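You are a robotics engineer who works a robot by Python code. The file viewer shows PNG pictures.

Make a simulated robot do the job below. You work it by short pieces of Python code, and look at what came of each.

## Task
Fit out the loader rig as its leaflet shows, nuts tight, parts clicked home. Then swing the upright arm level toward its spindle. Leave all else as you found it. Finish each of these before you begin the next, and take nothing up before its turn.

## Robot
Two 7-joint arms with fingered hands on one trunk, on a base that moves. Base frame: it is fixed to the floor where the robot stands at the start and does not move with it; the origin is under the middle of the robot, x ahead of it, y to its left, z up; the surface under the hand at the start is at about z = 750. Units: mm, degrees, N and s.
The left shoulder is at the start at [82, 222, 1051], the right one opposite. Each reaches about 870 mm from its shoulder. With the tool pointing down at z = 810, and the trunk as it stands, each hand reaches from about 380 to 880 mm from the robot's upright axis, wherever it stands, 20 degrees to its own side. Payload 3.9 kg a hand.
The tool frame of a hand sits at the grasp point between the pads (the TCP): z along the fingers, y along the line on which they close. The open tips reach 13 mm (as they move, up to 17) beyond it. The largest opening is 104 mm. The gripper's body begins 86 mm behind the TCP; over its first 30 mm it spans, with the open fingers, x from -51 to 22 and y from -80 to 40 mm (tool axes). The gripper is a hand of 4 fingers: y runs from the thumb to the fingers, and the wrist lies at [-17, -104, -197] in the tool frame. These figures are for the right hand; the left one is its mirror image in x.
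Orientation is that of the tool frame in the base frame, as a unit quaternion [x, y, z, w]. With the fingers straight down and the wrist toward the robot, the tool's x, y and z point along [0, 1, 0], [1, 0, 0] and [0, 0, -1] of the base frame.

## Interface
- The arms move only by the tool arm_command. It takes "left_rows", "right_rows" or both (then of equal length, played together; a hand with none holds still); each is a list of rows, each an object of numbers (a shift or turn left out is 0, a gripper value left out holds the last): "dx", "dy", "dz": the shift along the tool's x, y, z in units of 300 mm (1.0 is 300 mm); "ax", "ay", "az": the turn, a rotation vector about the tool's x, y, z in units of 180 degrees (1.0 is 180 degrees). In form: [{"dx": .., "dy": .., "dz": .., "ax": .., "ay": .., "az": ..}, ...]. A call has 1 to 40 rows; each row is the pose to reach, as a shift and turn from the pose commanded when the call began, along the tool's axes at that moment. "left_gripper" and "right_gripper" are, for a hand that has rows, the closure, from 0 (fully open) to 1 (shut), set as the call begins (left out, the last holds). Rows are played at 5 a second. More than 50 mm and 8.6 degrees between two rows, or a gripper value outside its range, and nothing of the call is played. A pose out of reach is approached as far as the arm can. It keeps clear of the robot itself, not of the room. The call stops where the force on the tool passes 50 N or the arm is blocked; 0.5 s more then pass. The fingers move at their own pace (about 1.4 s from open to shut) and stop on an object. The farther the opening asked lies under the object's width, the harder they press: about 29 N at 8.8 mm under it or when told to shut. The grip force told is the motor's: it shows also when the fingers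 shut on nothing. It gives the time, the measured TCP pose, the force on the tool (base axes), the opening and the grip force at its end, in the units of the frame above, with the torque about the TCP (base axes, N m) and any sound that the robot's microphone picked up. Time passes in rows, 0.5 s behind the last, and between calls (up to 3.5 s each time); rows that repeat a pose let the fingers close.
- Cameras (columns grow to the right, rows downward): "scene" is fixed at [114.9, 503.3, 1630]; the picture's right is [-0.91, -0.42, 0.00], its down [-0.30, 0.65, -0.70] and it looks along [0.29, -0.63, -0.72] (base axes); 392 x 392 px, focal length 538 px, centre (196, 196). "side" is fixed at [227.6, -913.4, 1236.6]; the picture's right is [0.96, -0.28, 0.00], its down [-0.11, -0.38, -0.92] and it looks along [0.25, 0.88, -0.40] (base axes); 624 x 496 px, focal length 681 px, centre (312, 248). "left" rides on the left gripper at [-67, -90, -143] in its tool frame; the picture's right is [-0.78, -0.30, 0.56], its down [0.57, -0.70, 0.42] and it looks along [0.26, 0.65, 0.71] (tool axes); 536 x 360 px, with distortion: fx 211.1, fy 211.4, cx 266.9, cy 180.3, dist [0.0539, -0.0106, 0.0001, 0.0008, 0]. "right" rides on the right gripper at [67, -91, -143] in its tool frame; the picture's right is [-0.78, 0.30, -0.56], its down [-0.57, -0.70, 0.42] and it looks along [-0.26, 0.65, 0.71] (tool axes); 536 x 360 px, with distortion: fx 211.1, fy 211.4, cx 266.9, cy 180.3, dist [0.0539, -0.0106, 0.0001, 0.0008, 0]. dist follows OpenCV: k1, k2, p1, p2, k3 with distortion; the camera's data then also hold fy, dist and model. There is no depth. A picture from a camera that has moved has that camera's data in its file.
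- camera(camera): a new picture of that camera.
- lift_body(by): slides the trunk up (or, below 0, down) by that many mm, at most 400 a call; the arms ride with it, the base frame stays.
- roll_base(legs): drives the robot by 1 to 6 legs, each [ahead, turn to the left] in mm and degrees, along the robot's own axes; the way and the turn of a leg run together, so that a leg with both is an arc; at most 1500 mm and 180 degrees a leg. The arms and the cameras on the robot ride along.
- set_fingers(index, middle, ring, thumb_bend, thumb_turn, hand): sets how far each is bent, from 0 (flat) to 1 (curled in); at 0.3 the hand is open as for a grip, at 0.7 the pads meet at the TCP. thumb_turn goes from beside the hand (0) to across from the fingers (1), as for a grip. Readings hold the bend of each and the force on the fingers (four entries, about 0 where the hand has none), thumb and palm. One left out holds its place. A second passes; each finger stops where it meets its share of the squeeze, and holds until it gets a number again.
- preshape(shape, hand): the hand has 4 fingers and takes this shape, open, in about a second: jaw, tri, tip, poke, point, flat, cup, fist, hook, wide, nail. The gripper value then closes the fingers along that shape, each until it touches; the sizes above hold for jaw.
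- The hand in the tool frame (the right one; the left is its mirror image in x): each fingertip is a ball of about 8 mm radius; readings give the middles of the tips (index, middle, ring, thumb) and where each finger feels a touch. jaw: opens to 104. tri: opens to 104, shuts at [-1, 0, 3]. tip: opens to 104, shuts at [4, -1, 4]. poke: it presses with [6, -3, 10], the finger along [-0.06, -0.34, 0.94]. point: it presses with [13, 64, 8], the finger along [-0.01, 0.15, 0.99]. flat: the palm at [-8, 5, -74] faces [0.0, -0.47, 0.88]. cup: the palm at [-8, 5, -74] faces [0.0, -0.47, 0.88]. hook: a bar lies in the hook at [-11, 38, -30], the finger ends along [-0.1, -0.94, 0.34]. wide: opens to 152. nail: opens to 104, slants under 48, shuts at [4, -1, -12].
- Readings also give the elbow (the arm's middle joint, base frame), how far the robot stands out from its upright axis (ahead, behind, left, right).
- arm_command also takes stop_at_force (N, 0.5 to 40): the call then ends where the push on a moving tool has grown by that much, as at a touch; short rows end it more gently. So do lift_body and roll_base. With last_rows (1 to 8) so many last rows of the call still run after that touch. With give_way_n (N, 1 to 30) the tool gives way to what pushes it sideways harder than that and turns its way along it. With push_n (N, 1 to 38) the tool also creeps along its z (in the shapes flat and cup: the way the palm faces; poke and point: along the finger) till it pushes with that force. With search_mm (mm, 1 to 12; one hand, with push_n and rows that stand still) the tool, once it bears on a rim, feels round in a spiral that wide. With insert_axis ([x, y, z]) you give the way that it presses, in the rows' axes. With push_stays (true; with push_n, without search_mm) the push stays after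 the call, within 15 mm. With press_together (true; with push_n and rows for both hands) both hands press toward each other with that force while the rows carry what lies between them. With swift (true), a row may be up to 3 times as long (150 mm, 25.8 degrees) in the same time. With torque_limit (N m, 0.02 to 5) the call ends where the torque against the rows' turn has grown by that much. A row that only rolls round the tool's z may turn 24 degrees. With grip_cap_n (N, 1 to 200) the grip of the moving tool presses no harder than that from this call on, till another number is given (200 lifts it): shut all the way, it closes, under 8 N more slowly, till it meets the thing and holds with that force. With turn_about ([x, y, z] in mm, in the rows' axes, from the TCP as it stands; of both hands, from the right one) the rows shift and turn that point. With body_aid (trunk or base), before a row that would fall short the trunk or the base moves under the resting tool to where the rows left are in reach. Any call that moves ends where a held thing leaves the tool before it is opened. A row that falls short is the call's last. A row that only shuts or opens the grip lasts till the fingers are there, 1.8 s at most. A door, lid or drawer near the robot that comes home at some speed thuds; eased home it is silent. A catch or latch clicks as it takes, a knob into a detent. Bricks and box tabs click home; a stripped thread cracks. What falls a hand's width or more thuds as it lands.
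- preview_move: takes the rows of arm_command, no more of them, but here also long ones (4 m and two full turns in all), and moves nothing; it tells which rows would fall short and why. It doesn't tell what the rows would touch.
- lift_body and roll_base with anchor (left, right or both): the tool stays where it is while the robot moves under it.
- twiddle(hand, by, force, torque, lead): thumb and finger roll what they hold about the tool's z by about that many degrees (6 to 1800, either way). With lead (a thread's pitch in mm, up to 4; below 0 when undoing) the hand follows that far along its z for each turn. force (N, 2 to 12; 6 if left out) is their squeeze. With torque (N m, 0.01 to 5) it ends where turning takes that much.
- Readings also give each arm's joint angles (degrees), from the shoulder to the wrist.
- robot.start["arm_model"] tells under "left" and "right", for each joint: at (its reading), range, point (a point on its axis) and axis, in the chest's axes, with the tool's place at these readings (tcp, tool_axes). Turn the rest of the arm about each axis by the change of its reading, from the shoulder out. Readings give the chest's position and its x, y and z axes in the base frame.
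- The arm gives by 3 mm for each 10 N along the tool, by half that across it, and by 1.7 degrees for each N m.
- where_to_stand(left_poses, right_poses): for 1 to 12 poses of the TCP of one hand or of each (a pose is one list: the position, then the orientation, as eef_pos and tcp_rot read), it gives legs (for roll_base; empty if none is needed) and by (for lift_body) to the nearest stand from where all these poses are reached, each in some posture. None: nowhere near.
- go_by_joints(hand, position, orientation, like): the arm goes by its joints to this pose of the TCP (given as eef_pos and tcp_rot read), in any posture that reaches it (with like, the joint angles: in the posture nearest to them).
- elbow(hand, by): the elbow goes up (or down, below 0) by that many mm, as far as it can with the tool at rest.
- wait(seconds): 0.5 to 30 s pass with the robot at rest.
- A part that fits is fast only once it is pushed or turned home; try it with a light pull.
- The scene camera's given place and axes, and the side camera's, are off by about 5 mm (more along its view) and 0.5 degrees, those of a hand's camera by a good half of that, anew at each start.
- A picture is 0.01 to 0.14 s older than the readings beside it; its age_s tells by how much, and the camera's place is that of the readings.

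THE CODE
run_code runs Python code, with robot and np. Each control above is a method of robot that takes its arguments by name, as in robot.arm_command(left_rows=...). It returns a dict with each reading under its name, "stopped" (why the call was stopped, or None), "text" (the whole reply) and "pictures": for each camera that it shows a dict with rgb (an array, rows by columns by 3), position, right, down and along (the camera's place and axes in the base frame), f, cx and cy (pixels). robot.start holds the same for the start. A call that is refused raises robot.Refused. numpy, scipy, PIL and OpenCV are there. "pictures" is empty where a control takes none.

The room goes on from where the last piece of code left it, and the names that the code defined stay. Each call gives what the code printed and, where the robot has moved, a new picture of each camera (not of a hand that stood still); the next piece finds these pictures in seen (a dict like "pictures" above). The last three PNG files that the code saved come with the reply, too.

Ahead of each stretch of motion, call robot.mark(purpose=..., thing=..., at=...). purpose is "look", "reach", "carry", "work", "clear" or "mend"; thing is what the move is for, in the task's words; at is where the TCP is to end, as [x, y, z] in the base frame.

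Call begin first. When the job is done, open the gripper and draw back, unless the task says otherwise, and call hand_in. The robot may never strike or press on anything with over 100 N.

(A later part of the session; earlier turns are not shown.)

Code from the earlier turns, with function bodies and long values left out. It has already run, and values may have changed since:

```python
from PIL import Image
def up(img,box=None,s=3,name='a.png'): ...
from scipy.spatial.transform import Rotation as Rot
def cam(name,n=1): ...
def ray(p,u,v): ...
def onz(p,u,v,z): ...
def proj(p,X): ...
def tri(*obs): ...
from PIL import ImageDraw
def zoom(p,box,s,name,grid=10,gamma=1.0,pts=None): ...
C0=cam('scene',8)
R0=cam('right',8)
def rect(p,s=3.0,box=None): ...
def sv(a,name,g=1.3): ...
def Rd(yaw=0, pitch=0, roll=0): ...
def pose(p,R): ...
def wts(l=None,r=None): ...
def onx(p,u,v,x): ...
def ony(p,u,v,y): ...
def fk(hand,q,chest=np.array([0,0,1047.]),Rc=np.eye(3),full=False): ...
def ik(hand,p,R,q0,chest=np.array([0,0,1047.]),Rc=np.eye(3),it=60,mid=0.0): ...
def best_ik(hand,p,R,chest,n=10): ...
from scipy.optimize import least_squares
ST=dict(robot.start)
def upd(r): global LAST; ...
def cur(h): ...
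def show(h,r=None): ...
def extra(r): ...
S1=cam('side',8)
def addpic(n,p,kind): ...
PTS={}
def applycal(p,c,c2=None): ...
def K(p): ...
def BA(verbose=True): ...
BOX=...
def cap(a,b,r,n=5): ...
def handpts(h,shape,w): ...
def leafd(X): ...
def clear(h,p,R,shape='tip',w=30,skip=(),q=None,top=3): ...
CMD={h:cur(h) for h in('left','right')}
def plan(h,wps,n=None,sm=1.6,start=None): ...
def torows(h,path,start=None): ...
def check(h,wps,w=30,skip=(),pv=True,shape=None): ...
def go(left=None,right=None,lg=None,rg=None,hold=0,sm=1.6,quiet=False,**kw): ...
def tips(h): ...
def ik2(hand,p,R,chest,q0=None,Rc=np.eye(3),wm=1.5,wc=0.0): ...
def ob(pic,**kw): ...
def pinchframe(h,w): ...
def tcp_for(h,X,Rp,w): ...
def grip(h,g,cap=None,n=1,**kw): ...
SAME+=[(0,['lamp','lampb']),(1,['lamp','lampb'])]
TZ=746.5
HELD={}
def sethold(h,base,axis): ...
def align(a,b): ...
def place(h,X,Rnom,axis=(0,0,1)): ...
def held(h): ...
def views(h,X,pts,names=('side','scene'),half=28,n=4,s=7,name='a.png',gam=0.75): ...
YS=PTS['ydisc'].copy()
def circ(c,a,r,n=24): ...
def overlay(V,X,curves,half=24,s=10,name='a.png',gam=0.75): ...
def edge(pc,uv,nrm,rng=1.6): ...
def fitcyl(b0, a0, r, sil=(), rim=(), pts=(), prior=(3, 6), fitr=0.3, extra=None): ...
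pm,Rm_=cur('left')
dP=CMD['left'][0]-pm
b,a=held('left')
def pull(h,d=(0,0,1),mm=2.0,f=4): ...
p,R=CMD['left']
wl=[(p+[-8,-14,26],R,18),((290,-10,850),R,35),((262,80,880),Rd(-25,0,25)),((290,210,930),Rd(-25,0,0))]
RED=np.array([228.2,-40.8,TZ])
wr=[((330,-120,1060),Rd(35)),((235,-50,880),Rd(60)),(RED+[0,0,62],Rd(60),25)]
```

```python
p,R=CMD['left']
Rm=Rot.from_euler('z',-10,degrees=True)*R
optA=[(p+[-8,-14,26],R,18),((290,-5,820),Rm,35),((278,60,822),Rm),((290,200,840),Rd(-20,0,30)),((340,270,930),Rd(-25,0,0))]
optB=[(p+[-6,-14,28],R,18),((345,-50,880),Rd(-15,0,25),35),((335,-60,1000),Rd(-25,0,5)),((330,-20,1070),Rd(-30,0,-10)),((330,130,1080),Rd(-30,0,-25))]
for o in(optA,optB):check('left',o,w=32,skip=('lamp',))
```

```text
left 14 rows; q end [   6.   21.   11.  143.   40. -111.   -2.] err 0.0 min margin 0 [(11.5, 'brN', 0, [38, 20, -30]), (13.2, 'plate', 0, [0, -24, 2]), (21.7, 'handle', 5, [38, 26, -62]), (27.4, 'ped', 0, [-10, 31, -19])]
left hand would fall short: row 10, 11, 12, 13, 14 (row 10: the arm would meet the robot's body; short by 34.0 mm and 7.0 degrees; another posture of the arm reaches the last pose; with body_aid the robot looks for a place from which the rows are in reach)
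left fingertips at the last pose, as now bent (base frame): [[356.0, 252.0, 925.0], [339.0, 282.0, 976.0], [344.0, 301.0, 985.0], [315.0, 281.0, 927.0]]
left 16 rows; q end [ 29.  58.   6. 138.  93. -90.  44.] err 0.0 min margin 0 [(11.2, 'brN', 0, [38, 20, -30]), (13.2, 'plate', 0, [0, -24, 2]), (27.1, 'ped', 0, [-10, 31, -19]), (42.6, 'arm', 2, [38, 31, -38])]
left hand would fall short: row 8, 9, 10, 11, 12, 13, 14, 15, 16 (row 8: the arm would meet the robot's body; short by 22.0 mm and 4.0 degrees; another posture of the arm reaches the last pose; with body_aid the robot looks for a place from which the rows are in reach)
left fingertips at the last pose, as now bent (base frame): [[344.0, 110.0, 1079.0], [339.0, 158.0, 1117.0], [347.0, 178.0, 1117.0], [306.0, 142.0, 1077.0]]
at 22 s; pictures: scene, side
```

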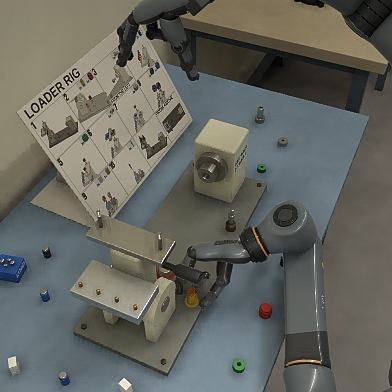

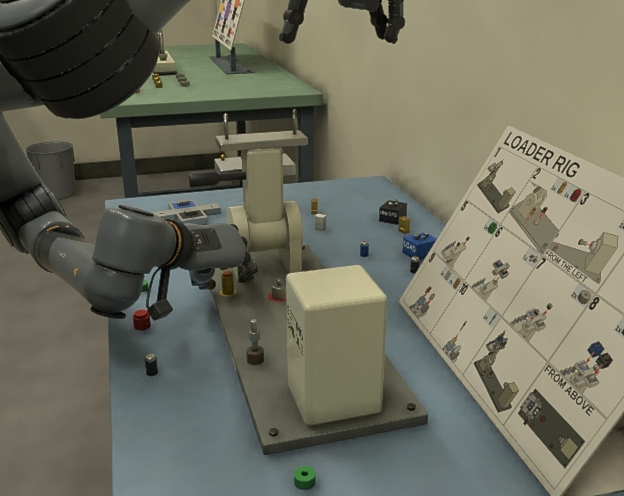

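```python
optC=[(p+[-8,-14,26],R,18),((290,-5,820),Rm,35),((278,60,822),Rm),((290,200,828),Rm),((400,310,860),Rd(-10,0,38)),((420,300,1000),Rd(-25,0,0))]
optD=[(p+[-8,-14,26],R,18),((290,-5,820),Rm,35),((278,60,822),Rm),((285,180,830),Rd(-35,0,35)),((340,290,900),Rd(-50,0,10)),((340,270,1000),Rd(-50,0,-10))]
optE=[(p+[-6,-14,28],R,18),((380,-70,880),Rd(-35,0,25),35),((400,-60,1000),Rd(-55,0,5)),((380,-20,1080),Rd(-60,0,-10)),((360,130,1090),Rd(-50,0,-25))]
for o in(optC,optD,optE):check('left',o,w=32,skip=('lamp',))
```

```text
left 19 rows; q end [  21.   45.   10.  126.   60. -102.    8.] err 0.0 min margin 3 [(11.6, 'brN', 0, [38, 20, -30]), (13.2, 'plate', 0, [0, -24, 2]), (23.6, 'handle', 5, [38, 26, -62]), (26.8, 'side', 10, [0, 12, -95])]
every row is in reach
left fingertips at the last pose, as now bent (base frame): [[436.0, 283.0, 995.0], [419.0, 313.0, 1046.0], [424.0, 331.0, 1055.0], [395.0, 311.0, 997.0]]
left 18 rows; q end [  9.  62.  19. 129.  99. -93.  -4.] err 0.0 min margin 0 [(11.4, 'brN', 0, [38, 20, -30]), (12.9, 'plate', 0, [0, -24, 2]), (22.4, 'handle', 6, [38, 26, -62]), (27.3, 'ped', 0, [-10, 31, -19])]
left hand would fall short: row 10, 11, 12, 13, 14, 15, 16, 17, 18 (row 10: the arm would meet the robot's body; short by 9.0 mm and 2.0 degrees; another posture of the arm reaches the last pose; with body_aid the robot looks for a place from which the rows are in reach)
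left fingertips at the last pose, as now bent (base frame): [[346.0, 246.0, 997.0], [350.0, 286.0, 1043.0], [363.0, 301.0, 1049.0], [321.0, 289.0, 997.0]]
left 19 rows; q end [ 43.  66.  -8. 122. 112. -85.  20.] err 0.0 min margin 8 [(11.2, 'brN', 0, [38, 20, -30]), (13.2, 'plate', 0, [0, -24, 2]), (27.1, 'ped', 0, [-10, 31, -19]), (48.2, 'arm', 3, [38, 20, -30])]
every row is in reach
left fingertips at the last pose, as now bent (base frame): [[366.0, 106.0, 1089.0], [378.0, 153.0, 1127.0], [392.0, 169.0, 1127.0], [341.0, 149.0, 1087.0]]
at 22 s; pictures: scene, side
```

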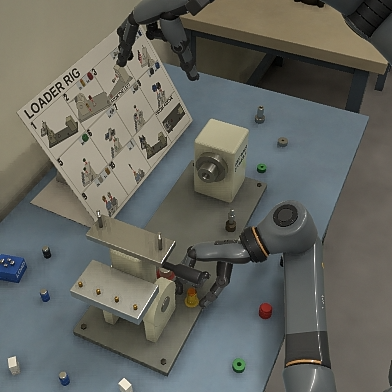

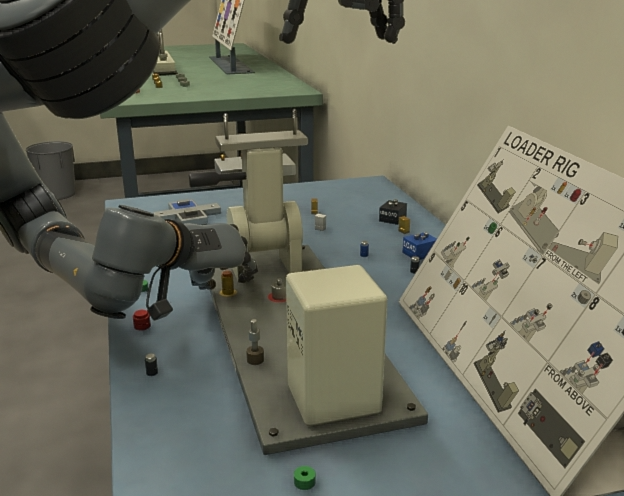

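```python
robot.mark(purpose='clear',thing='yellow lamp',at=[360,130,1090])
go(left=optE);print(ST['left_elbow'])
RED=np.array([228.2,-40.8,TZ])
wr=[((330,-120,1060),Rd(35)),((238,-50,880),Rd(60)),(RED+[0,0,62],Rd(60),25)]
check('right',wr,w=42)
```

```text
left p [ 358.1  130.  1091.6] z [-0.317 -0.278 -0.907] y [ 0.645 -0.764  0.009] F [-0.5, -0.3, 0.2] M [-0.01, -0.01, 0.0] w 32.9 gf 0.1 stopped None
   err [-1.9  0.   1.6] [-0.33 -0.39  0.14] q [40.5, 51.3, -0.1, 122.3, 101.9, -97.1, 23.2]
  > left joints allow a turn about the tool's z of: [100.0, -180.0]
[161.9, 423.8, 1017.4]
right 14 rows; q end [  61.   74.  -79.  137. -123.   41. -154.] err 0.0 min margin 5 [(49.0, 'table', 13, [7, 29, 4]), (66.9, 'handle', 9, [-12, 41, -42]), (81.3, 'lamp', 13, [-38, 31, -38]), (98.0, 'top', 8, [-12, 41, -42])]
every row is in reach
right fingertips at the last pose, as now bent (base frame): [[247.0, 17.0, 806.0], [268.0, 6.0, 805.0], [251.0, -61.0, 863.0], [198.0, -92.0, 808.0]]
at 26 s; pictures: scene, left, side
```

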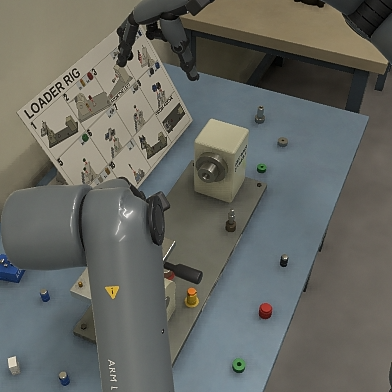

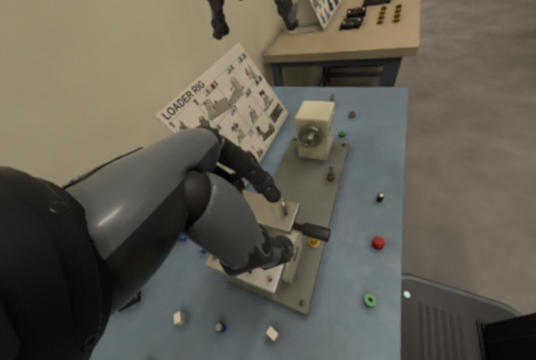

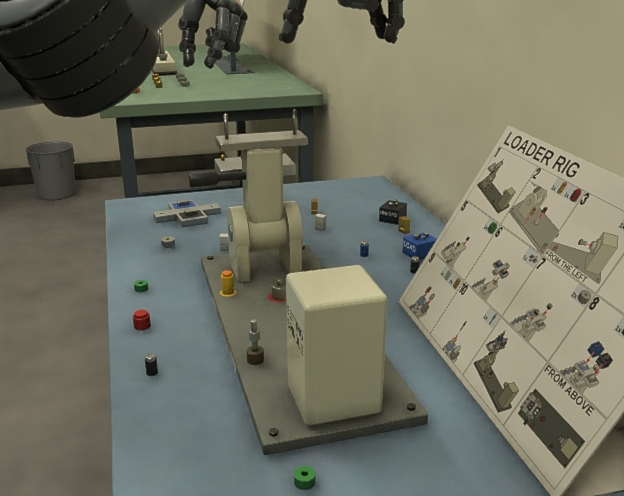

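```python
L6=addpic('L6',cam('left',4),'left')
robot.mark(purpose='reach',thing='red cap (step 2)',at=[228,-41,762])
go(right=wr,rg=0.6,hold=1);print(ST['right_elbow'],ST['right_fingertips'])
R2=addpic('R2',cam('right',4),'right')
def label(p,box,s,name,gam=0.8,names=None):
    im=zoom(p,box,s,None,10,gam);d=ImageDraw.Draw(im);k=K(p)
    for n,X in PTS.items():
        if names and n not in names:continue
        if (X-k['position'])@k['along']<30:continue
        u,v=proj(k,X)
        if box[0]<u<box[2] and box[1]<v<box[3]:
            x=(u-box[0]+.5)*s;y=(v-box[1]+.5)*s;d.ellipse([x-1,y-1,x+1,y+1],fill=(255,0,255));d.text((x+12,y+10),'%s %.1f,%.1f'%(n,u,v),fill=(255,120,255))
    im.save(name)
label(L6,(160,80,420,360),5,'a.png')
label(R2,(0,0,330,360),4,'b.png')
```

```text
right p [228.8 -40.9 808.1] z [-0.001 -0.004 -1.   ] y [ 0.502  0.865 -0.004] F [0.1, -0.6, -0.4] M [0.04, -0.02, -0.03] w 41.7 gf 0.0 stopped None
   err [ 0.6 -0.1 -0.4] [-0.22  0.06 -0.13] q [31.4, 67.6, -50.3, 136.2, -122.3, 53.6, -168.1]
  > right joints allow a turn about the tool's z of: [20.0, 0.0]
[101.0, -468.7, 1027.8] [[7.9, 27.5, 4.2], [-11.0, 28.1, 4.2], [-29.8, -7.0, -53.9], [0.6, -30.0, 3.1]]
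at 29 s; pictures: scene, right, side, a.png, b.png
```

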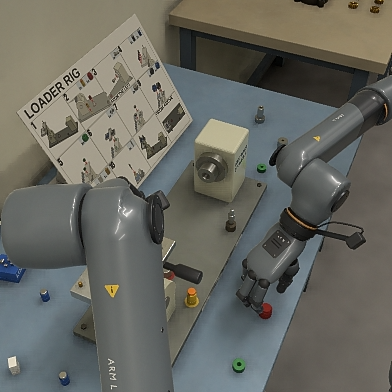

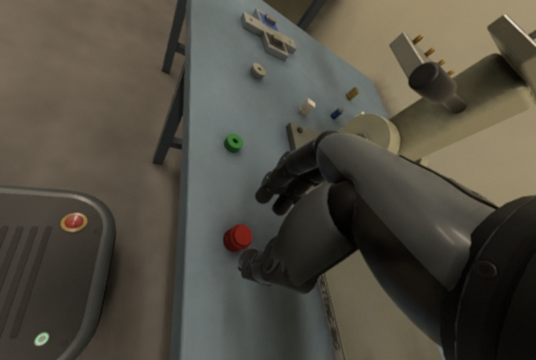

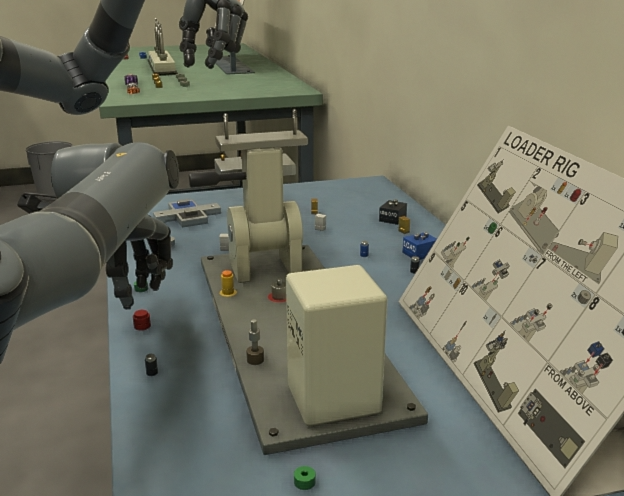

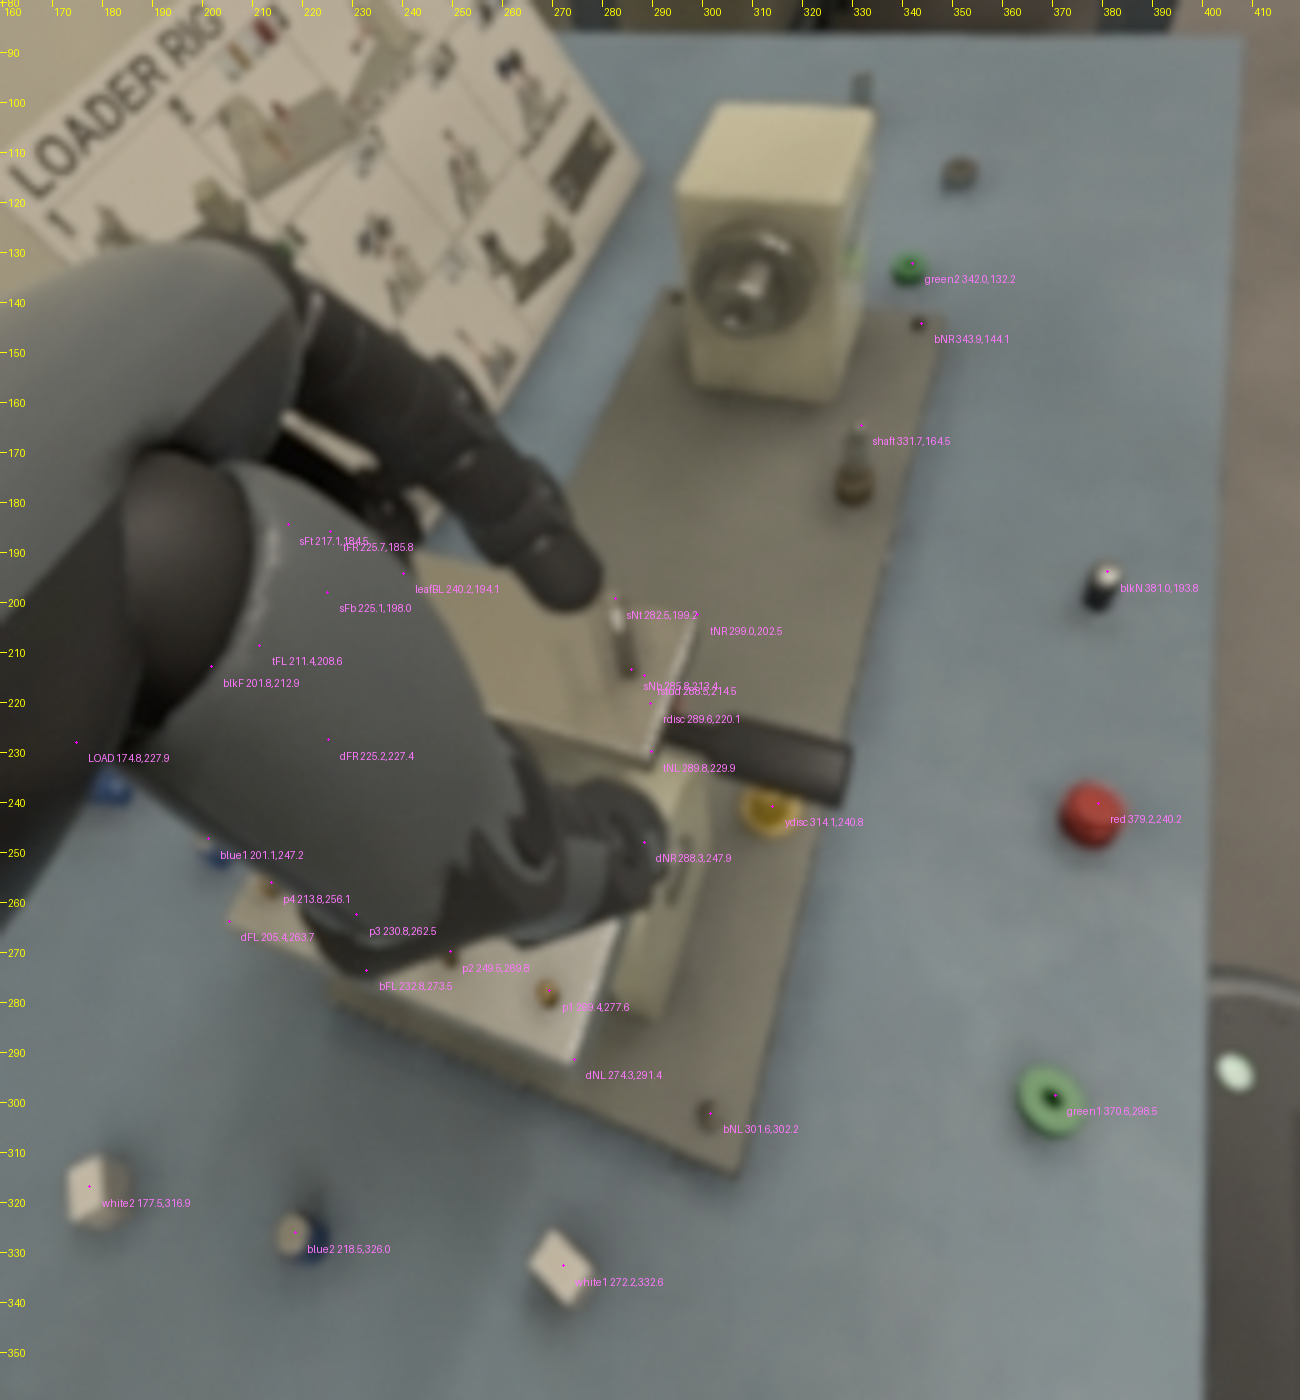

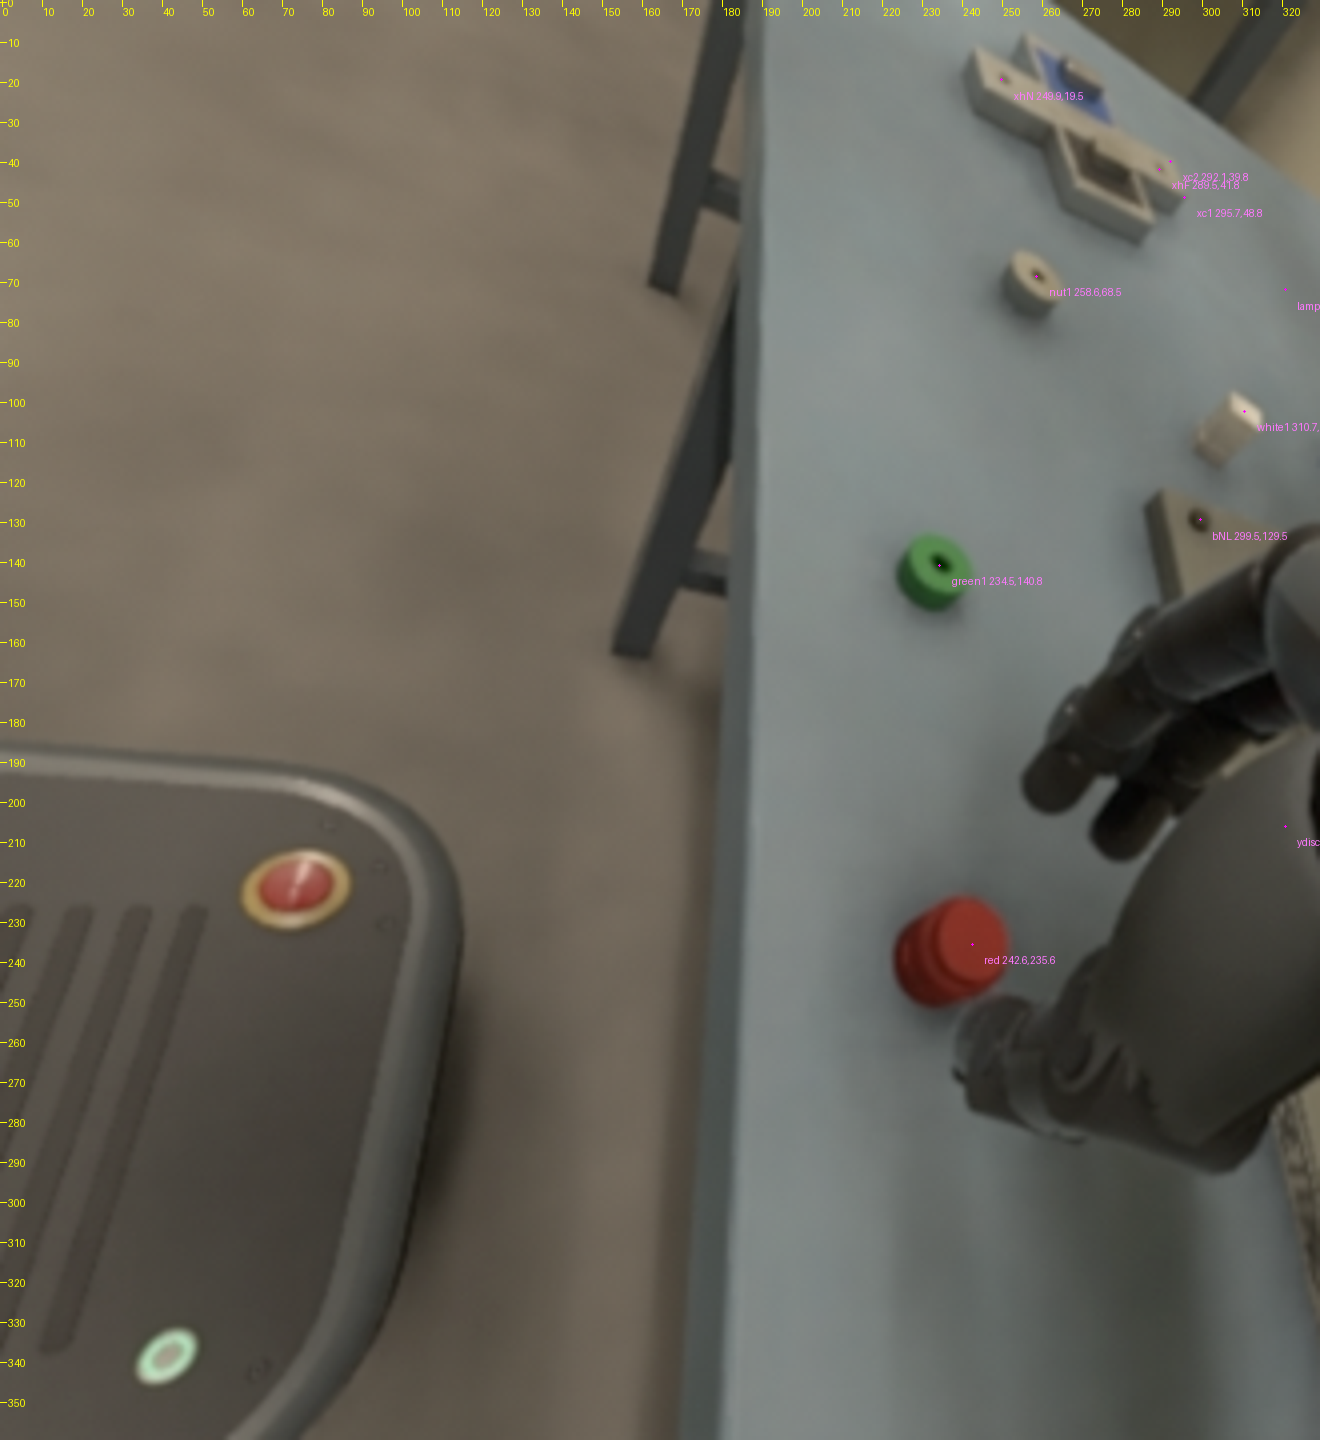

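```python
ob('R2',red=(242.3,234.6),green1=(234.7,140.3),nut1=(258.9,68.3),bNL=(299.4,129.3),xhN=(250.6,19.3),xhF=(289.5,41.6),white1=(311,102))
ob('L6',red=(378.7,240.4),green1=(370,299),blkN=(381,194.5),bNR=(343.2,144.4),green2=(341.5,132.5),white1=(271.7,333),white2=(176.7,317.3),blue2=(218,326.7),bNL=(301,302.6),p1=(269,277.5),ydisc=(313.7,241.3),nut2=(351.7,113.4),spin=(307.7,143.3))
ob('C',nut2=(282.3,140),spin=(206,175.5))
SAME+=[(2,['nut1','nut2']),(0,['spin','rdisc'])]
s=BA()
for n in('red','rdisc','rstud','spin','nut2','nut1','green1','green2','blkN'):print(n,PTS[n].round(1))
TRI=lambda h,d: np.array([(-1 if h=='right' else 1)*1.2,1.0,4.0])
R=CMD['right'][1];p=np.r_[PTS['red'][:2],TZ+12.5]-R.apply(TRI('right',24))
go(right=[(p,R,14)])
grip('right',1.0,15)
```

```text
scene [-0.99  1.75  9.13 -0.47 -0.02 -0.16]
side [-0.4  -2.19 -5.42 -0.25  0.01 -0.08]
left [ 0.1   2.26 -3.6   0.06 -0.11  0.32]
right [ 0.82 -0.74  3.57 -0.13 -0.15 -0.01]
S rms 0.24 []
C rms 0.19 []
L0 rms 0.21 []
L1 rms 0.2 []
R0 rms 0.19 []
R1 rms 0.13 []
L2 rms 0.13 []
L3 rms 0.08 []
L5 rms 0.02 []
L6 rms 0.18 []
R2 rms 0.13 []
red [227.9 -40.1 768.1]
rdisc [430.2 -33.4 762.4]
rstud [430.1 -33.4 790.5]
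spin [ 430.2 -221.8  860.1]
nut2 [ 352.9 -509.6  761.5]
nut1 [289.  240.9 761.5]
green1 [232.7  78.4 758.9]
green2 [ 367.3 -401.9  758.9]
blkN [ 233.8 -163.3  771.4]
right p [225.9 -38.7 763.5] z [-0.001 -0.002 -1.   ] y [ 0.502  0.865 -0.002] F [-0.4, -0.8, 1.0] M [0.03, 0.03, -0.01] w 41.7 gf 0.1 stopped None
   err [-0.4  1.7  0.5] [-0.02  0.01 -0.08] q [33.6, 66.8, -60.1, 132.3, -128.9, 47.0, -165.8]
  > right joints allow a turn about the tool's z of: [80.0, 0.0]
right p [225.9 -38.8 763.8] z [-0.001 -0.002 -1.   ] y [ 0.502  0.865 -0.002] F [0.0, -0.2, 0.4] M [0.01, -0.02, -0.01] w 15.0 gf 14.0 stopped None
   tips [[7.4, 13.5, 4.1], [-11.1, 15.4, 3.1], [-30.3, -7.1, -57.5], [-0.1, -17.8, 3.1]] ff [6.7, 6.0, 0.0, 0.0, 11.5, 0.0]
  > right joints allow a turn about the tool's z of: [80.0, 0.0]
at 32 s; pictures: scene, right, side
```

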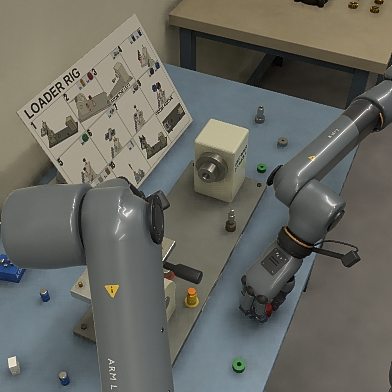

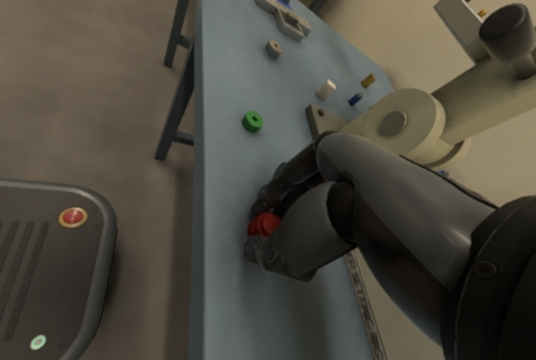

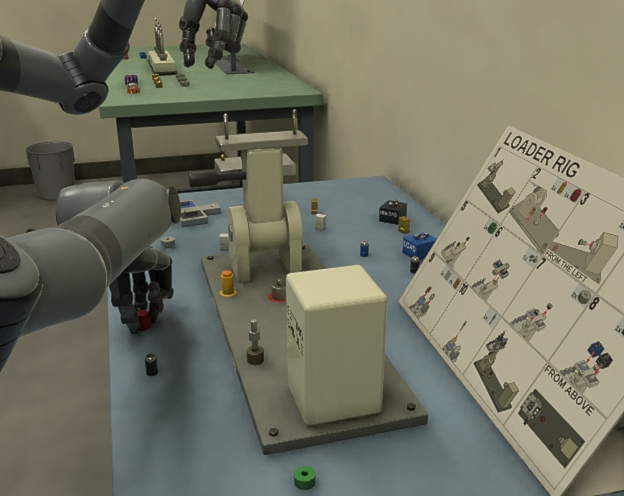

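```python
def tricenter(h,dia):
    t=np.array(ST[h+'_fingertips'])[[0,1,3]];ff=np.array(ST[h+'_finger forces'])[[0,1,4]]
    s=least_squares(lambda x:np.linalg.norm(t[:,:2]-x[:2],axis=1)-x[2]+0.05*ff,[0,0,dia/2+8]);return s.x,t[:,2].mean()
c,zc=tricenter('right',24);print(c,zc)
p,R=cur('right');HELD['right']=dict(b=np.array([c[0],c[1],p[2]-TZ]),a=R.inv().apply([0,0,1]))
print(held('right'))
RS=np.r_[PTS['rstud'][:2],782.5]
p1,R1_=place('right',RS+[0,0,20],Rd(25))
wr=[(CMD['right'][0]+[0,-2,35],Rd(60),25),((290,-55,830),Rd(48)),(p1+[-15,-6,16],R1_,35),(p1,R1_,14)]
check('right',wr,w=16,skip=('ped',),pv=False)
robot.mark(purpose='carry',thing='red cap to the red stud',at=[float(x) for x in p1-[0,0,20]])
go(right=wr,hold=1);print(ST['right_fingertips'],tricenter('right',24))
b,a=held('right')
V={n:dict(cam(n,4),kind=n) for n in('side','scene','right')}
overlay(V,RS+[0,0,15],[circ(b,a,12),circ(b+18*a,a,12),circ(b+22*a,a,10),circ(RS,[0,0,1],11),circ(RS+[0,0,8],[0,0,1],3,8)],half=26,s=10)
```

```text
[-3.36256887 -0.60479266 18.07698592] 3.433333333333333
(array([228.4957346 , -41.04429157, 746.50294936]), array([-0.,  0.,  1.]))
right 10 rows; q end [  76.   57.  -82.  106. -123.   50. -126.] err 0.0 min margin 9 [(11.4, 'table', 0, [7, 16, 4]), (23.1, 'brF', 9, [13, 35, -42]), (30.4, 'lamp', 5, [7, 16, 4]), (32.3, 'arm', 9, [13, 35, -42])]
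right p [429.1 -29.8 820.9] z [ 0.001 -0.003 -1.   ] y [ 0.904  0.428 -0.001] F [0.2, 0.0, -0.2] M [-0.01, 0.03, 0.0] w 13.8 gf 15.1 stopped None
   err [-0.1  0.2  1.1] [-0.08 -0.12  0.32] q [50.2, 50.8, -53.1, 107.0, -131.9, 64.2, -141.6]
  > right joints allow a turn about the tool's z of: [330.0, -20.0]
[[7.6, 11.5, 3.7], [-11.1, 15.4, 3.1], [-30.4, -4.4, -64.8], [-0.1, -17.8, 3.1]] (array([-4.80150199, -1.09098205, 18.04786283]), np.float64(3.3000000000000003))
at 35 s; pictures: scene, right, side, a.png
```

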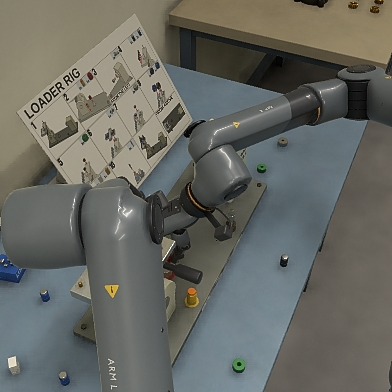

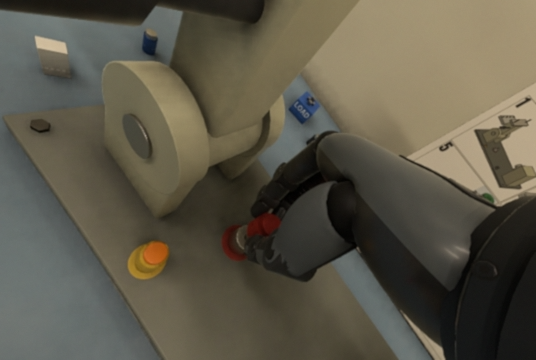

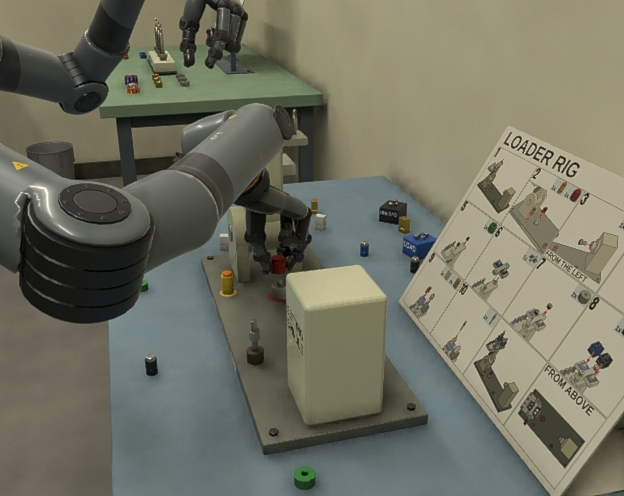

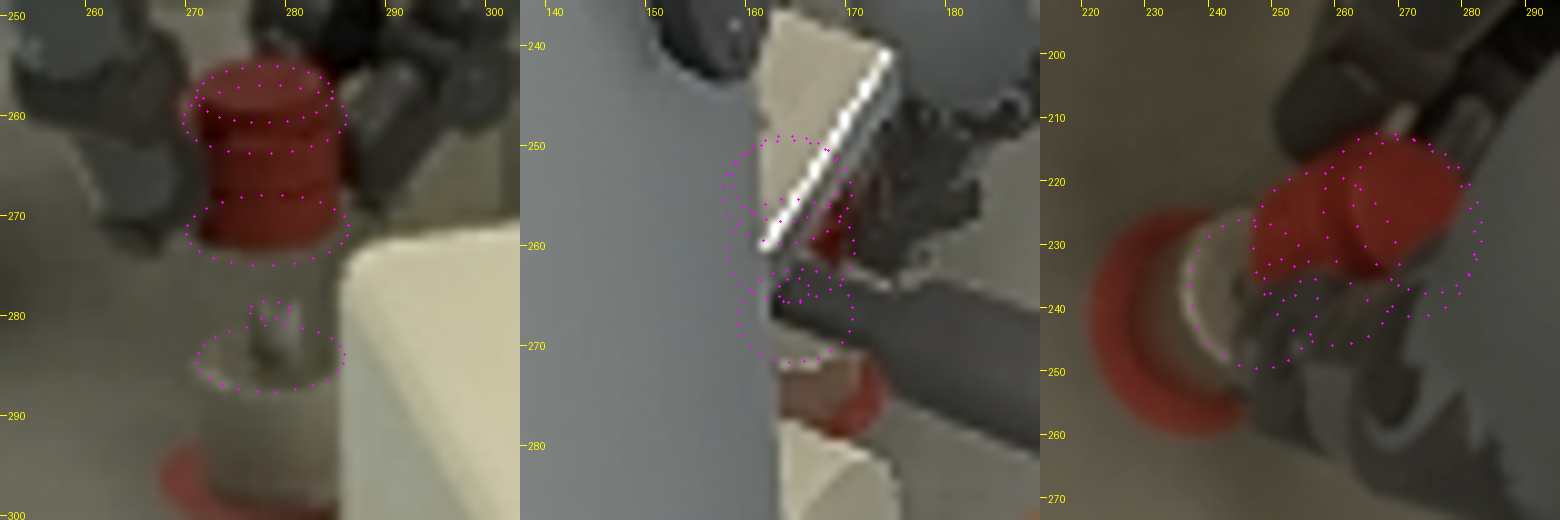

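```python
i1=zoom(V['side'],(262,248,296,292),18,None,5,0.6);i2=zoom(V['right'],(232,202,292,252),15.8,None,5,0.6)
im=Image.new('RGB',(i1.width+i2.width,792));im.paste(i1,(0,0));im.paste(i2,(i1.width,0));im.save('a.png')
zoom(R2,(215,215,260,260),14,'b.png',5,0.6)
```

```text
at 35 s; pictures: a.png, b.png
```

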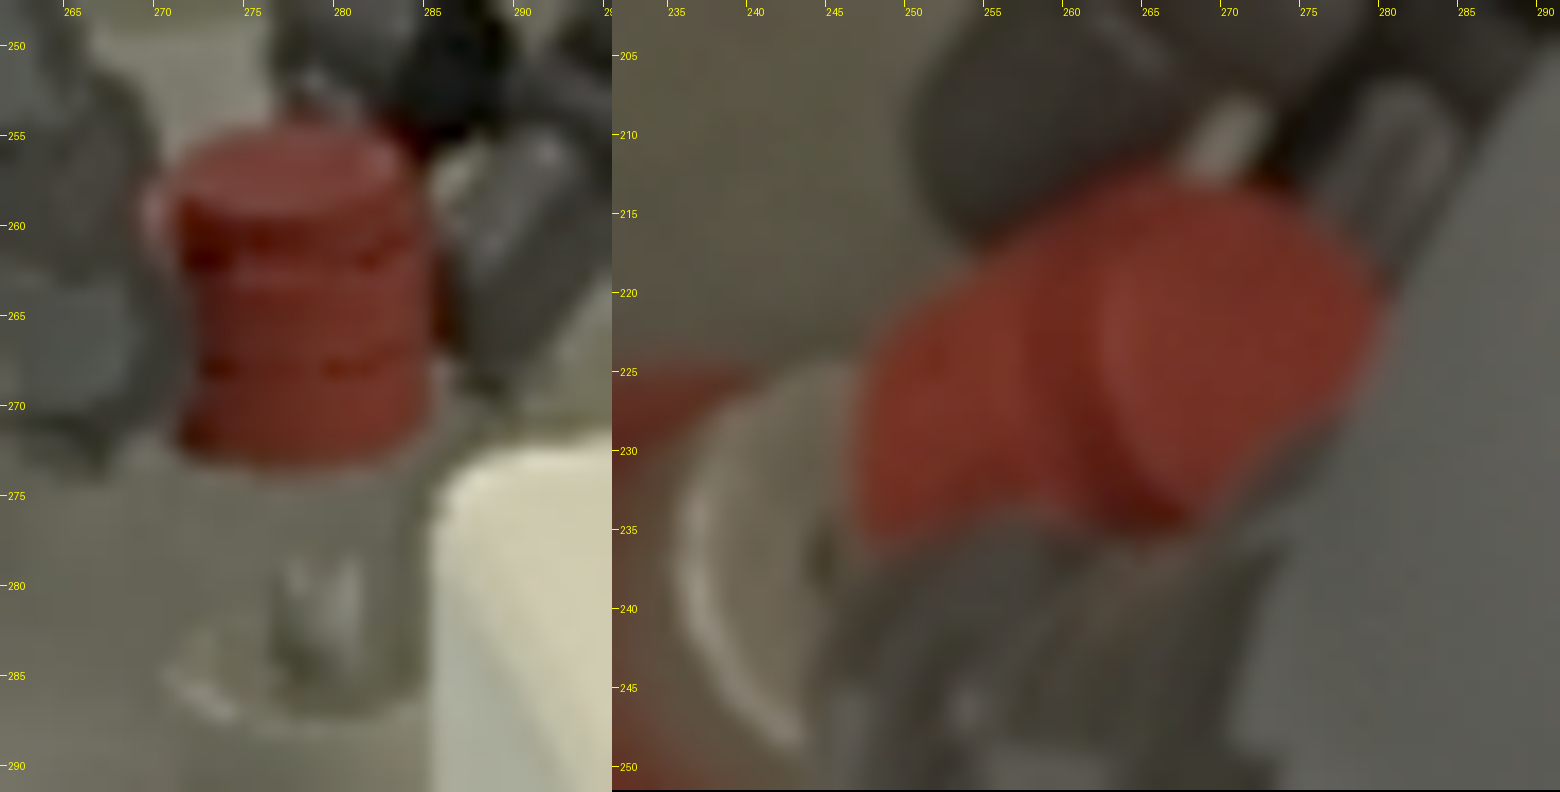

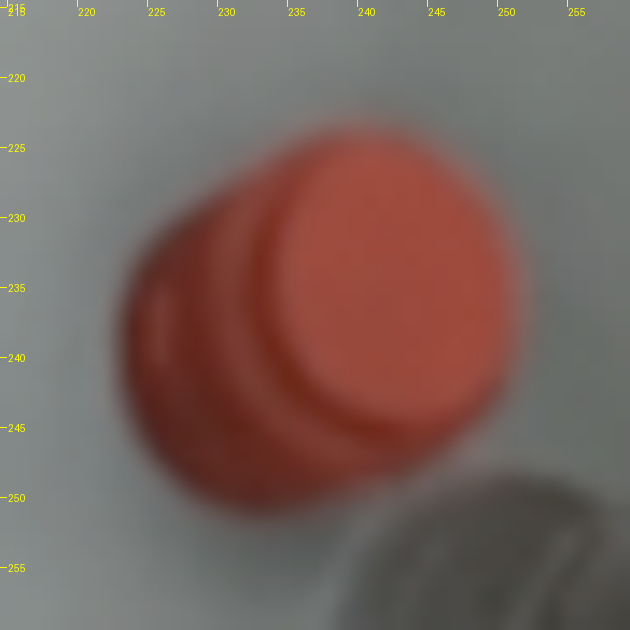

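```python
vs,vr=V['side'],V['right']
sil=[(vs,edge(vs,(285.6,269),(1,0))),(vs,edge(vs,(270.7,271.3),(1,0),0.8)),(vr,edge(vr,(252,219.7),(0.5,0.85)))]
rim=[(vs,edge(vs,(278,273.7),(0,1)),0,11),(vs,edge(vs,(277,254.4),(0,1),1),22,9.7),(vs,edge(vs,(277,259.4),(0,1),1),22,9.7),(vr,edge(vr,(246.3,229),(1,0)),0,11),(vr,edge(vr,(247.7,223.5),(1,.6)),0,11),(vr,edge(vr,(262.2,223),(1,0),1),22,9.7),(vr,edge(vr,(266,232),(1,-1),1),22,9.7),(vr,edge(vr,(270,213),(0,1),1),22,9.7),(vr,edge(vr,(277,217),(1,-1),1),22,9.7)]
b0,a0=held('right');b,a=fitcyl(b0,a0,11,sil,rim,[(vs,(277.4,256.9),22)],prior=(3,4));print(b0)
c,zc=tricenter('right',22);p,R=cur('right');print(p+R.apply([c[0],c[1],zc]), b+a*13)
overlay({n:V[n] for n in('side','right')},RS+[0,0,20],[circ(b,a,11),circ(b+17*a,a,11),circ(b+22*a,a,9.7),circ(RS,[0,0,1],11),circ(RS+[0,0,8],[0,0,1],3,8),circ(RS-[0,0,20],[0,0,1],16)],half=26,s=13,gam=0.6)
```

```text
base [430.2 -31.8 804.1] axis [-0.036  0.012  0.999] r 10.78 sd [0.5 0.3 0.3 0.9 1.2 0.2] res [ 5.7 -1.8 -0.9 -0.6  0.4 -1.5  3.   1.6 -1.1  0.3 -0.4 -1.4 -0.3  0.9]
[430.00218112 -33.14589505 803.60972241]
[430.16944545 -34.61588494 817.61393824] [429.69609563 -31.61316645 817.09824195]
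at 35 s; pictures: a.png
```

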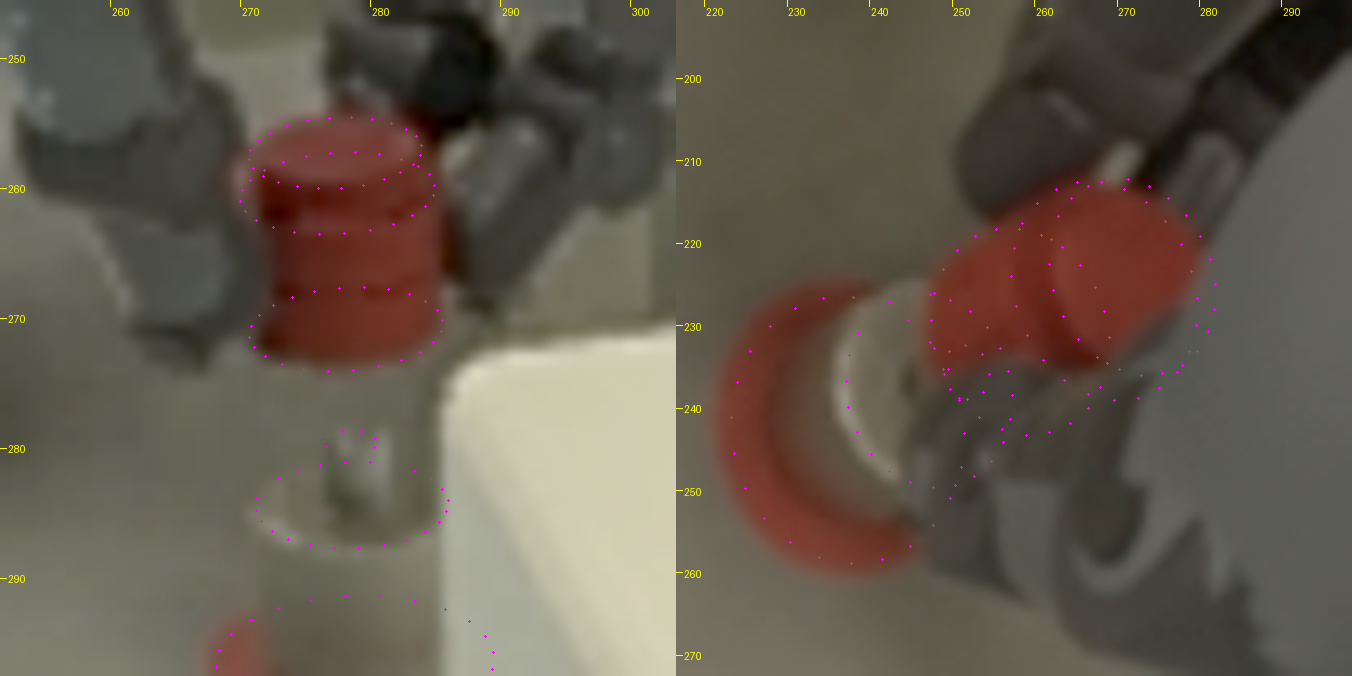

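```python
def seat(h,X,axis=(0,0,1),pre=11,over=2.5,f=6,v=2.5,Rn=None):
    pm,Rm_=cur(h);dP=CMD[h][0]-pm;dR=CMD[h][1]*Rm_.inv();axis=np.array(axis,float)
    p,R=place(h,X,Rn or Rm_,axis);p=p+dP;R=dR*R
    r=go(**{h:[(p+axis*pre,R,8),(p-axis*over,R,v)]},stop_at_force=f,sm=1.0,quiet=True);show(h)
    b,a=held(h);print('held-target',(b-X).round(1),a.round(3),ST[h+'_fingertips']);return r
sethold('right',b+[0,-0.3,0],a)
RS=np.array([430.6,-33.4,782.5])
robot.mark(purpose='work',thing='press the red cap onto its stud',at=[429,-31,799])
seat('right',RS)
V=views('right',RS+[0,0,10],None,('side','right'),s=10,gam=0.6)
```

```text
> right joints allow a turn about the tool's z of: [330.0, -20.0]
  > heard: snap
right p [431.  -30.1 799.5] z [-0.035  0.013 -0.999] y [ 0.905  0.425 -0.026] F [-0.2, 1.1, 3.9] M [0.02, -0.03, 0.03] w 13.9 gf 15.1 stopped None
held-target [0.9 1.3 0.1] [-0.001 -0.003  1.   ] [[7.6, 11.5, 3.7], [-11.2, 15.4, 3.3], [-30.4, -4.4, -64.8], [-0.1, -17.8, 3.1]]
at 37 s; pictures: scene, right, side, a.png
```

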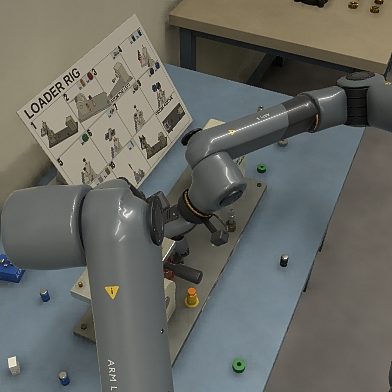

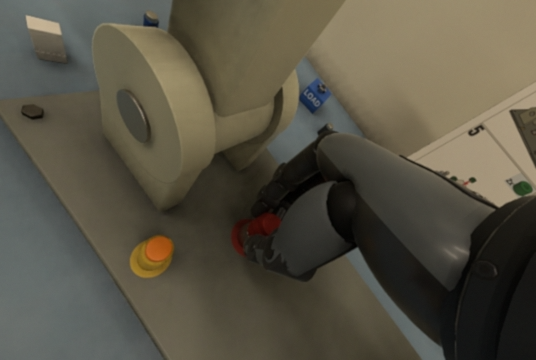

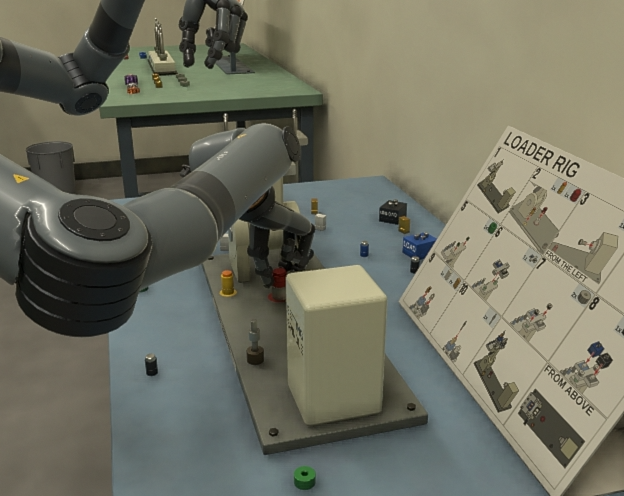

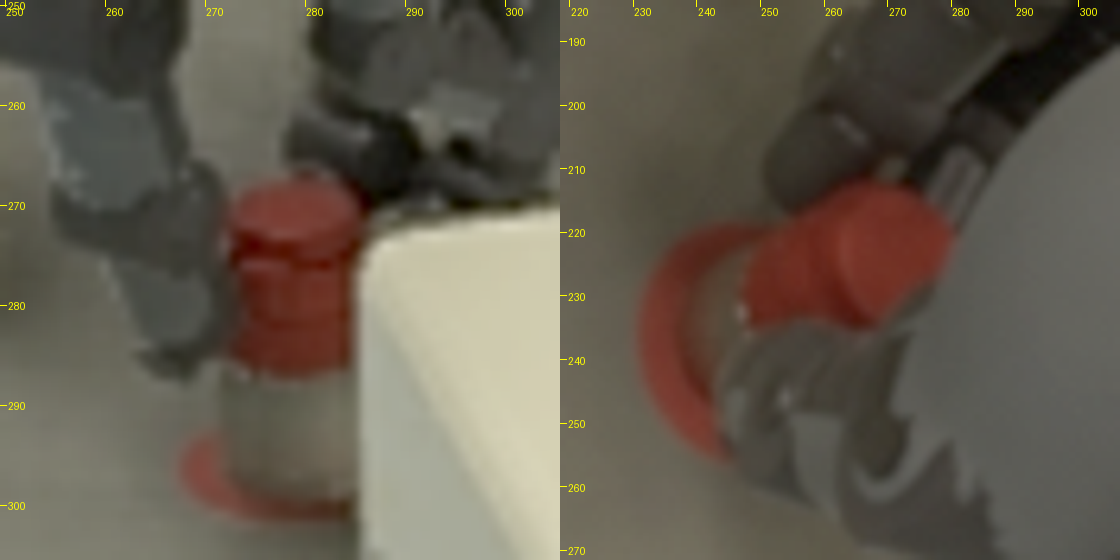

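```python
robot.mark(purpose='work',thing='light pull on the red cap',at=[431,-30,802])
pull('right',mm=3.5,f=6)
BOX['ped']=((418,-45,760),(442,-21,805))
S=K(S1);C=K(C0)
BL=PTS['leafBL'].copy();TL=tri((S,508,126),(C,16.6,112),(K(R0),245,123))[0];BR=tri((C,192.5,120),(K(R0),308,338.5),(S,559,500))[0];print(BL,TL,BR)
W_=np.linalg.norm(BR-BL);H_=np.linalg.norm(TL-BL);ex=(BR-BL)/W_;ey=(BL-TL)/H_;print(W_,H_,ex@ey)
LP=lambda a,b:TL+a*ex+b*ey
from matplotlib.path import Path as MP
mask=MP([(225,245),(245,185),(315,120),(400,140),(536,185),(536,360),(420,360),(360,275),(310,305),(230,290)])
Mc=np.array([[-0.78,0.30,-0.56],[-0.57,-0.70,0.42],[-0.26,0.65,0.71]])
def vcam(p,R):
    M=R.apply(Mc);return dict(position=p+R.apply([67,-91,-143]),right=M[0],down=M[1],along=M[2],f=211.1,fy=211.4,cx=266.9,cy=180.3,dist=[0.0539,-0.0106,0,0,0])
def score(p,R,pts):
    k=vcam(p,R);X=np.array([LP(*a) for a in pts])
    if ((X-k['position'])@k['along']).min()<40:return 0
    u=proj(k,X);ua=proj(k,X+ex)-u;ub=proj(k,X+ey)-u
    if (u<8).any() or (u[:,0]>528).any() or (u[:,1]>352).any() or mask.contains_points(u).any():return 0
    return min(np.linalg.svd(np.array([a,b]),compute_uv=False)[1] for a,b in zip(ua,ub))
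rs=np.random.RandomState(1)
for nm,pts,yr in [('9,10',[(20,215),(20,295),(205,215),(205,295),(110,250)],(-260,-60)),('4',[(290,35),(410,35),(410,130),(310,130),(360,200)],(-560,-330))]:
    c=[]
    for i in range(9000):
        p=np.array([rs.uniform(470,660),rs.uniform(*yr),rs.uniform(790,1080)]);o=(rs.uniform(-60,30),rs.uniform(-50,5),rs.uniform(-20,45));R=Rd(*o)
        s=score(p,R,pts)
        if s>0.7:c.append((s,p,o))
    c.sort(key=lambda a:-a[0]);n=0
    for s,p,o in c:
        cl=clear('right',p,Rd(*o),'tri',35)
        if cl[0][0]>30:
            q,e,m=ik2('right',p,Rd(*o),ST['chest position'],ST['right_joint angles'])
            if e<1: print(nm,round(s,2),p.round(),np.round(o),cl[:2],q.round(),m.round());n+=1
        if n>3:break
```

```text
> right joints allow a turn about the tool's z of: [330.0, -20.0]
right p [430.9 -30.2 799.9] z [-0.036  0.014 -0.999] y [ 0.906  0.423 -0.027] F [-1.2, 1.8, -0.6] M [0.01, -0.03, 0.04] w 13.8 gf 14.8 stopped None
[604.59559225 -79.44027316 752.54962006] [ 753.6  -84.2 1011.6] [ 593.3 -499.2  752.1]
419.91192033414507 298.88470666229694 -0.0015806060373362062
Traceback (most recent call last):
  File "code37", line 9, in <module>
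    from matplotlib.path import Path as MP
ModuleNotFoundError: No module named 'matplotlib'
at 39 s; pictures: scene, side
```

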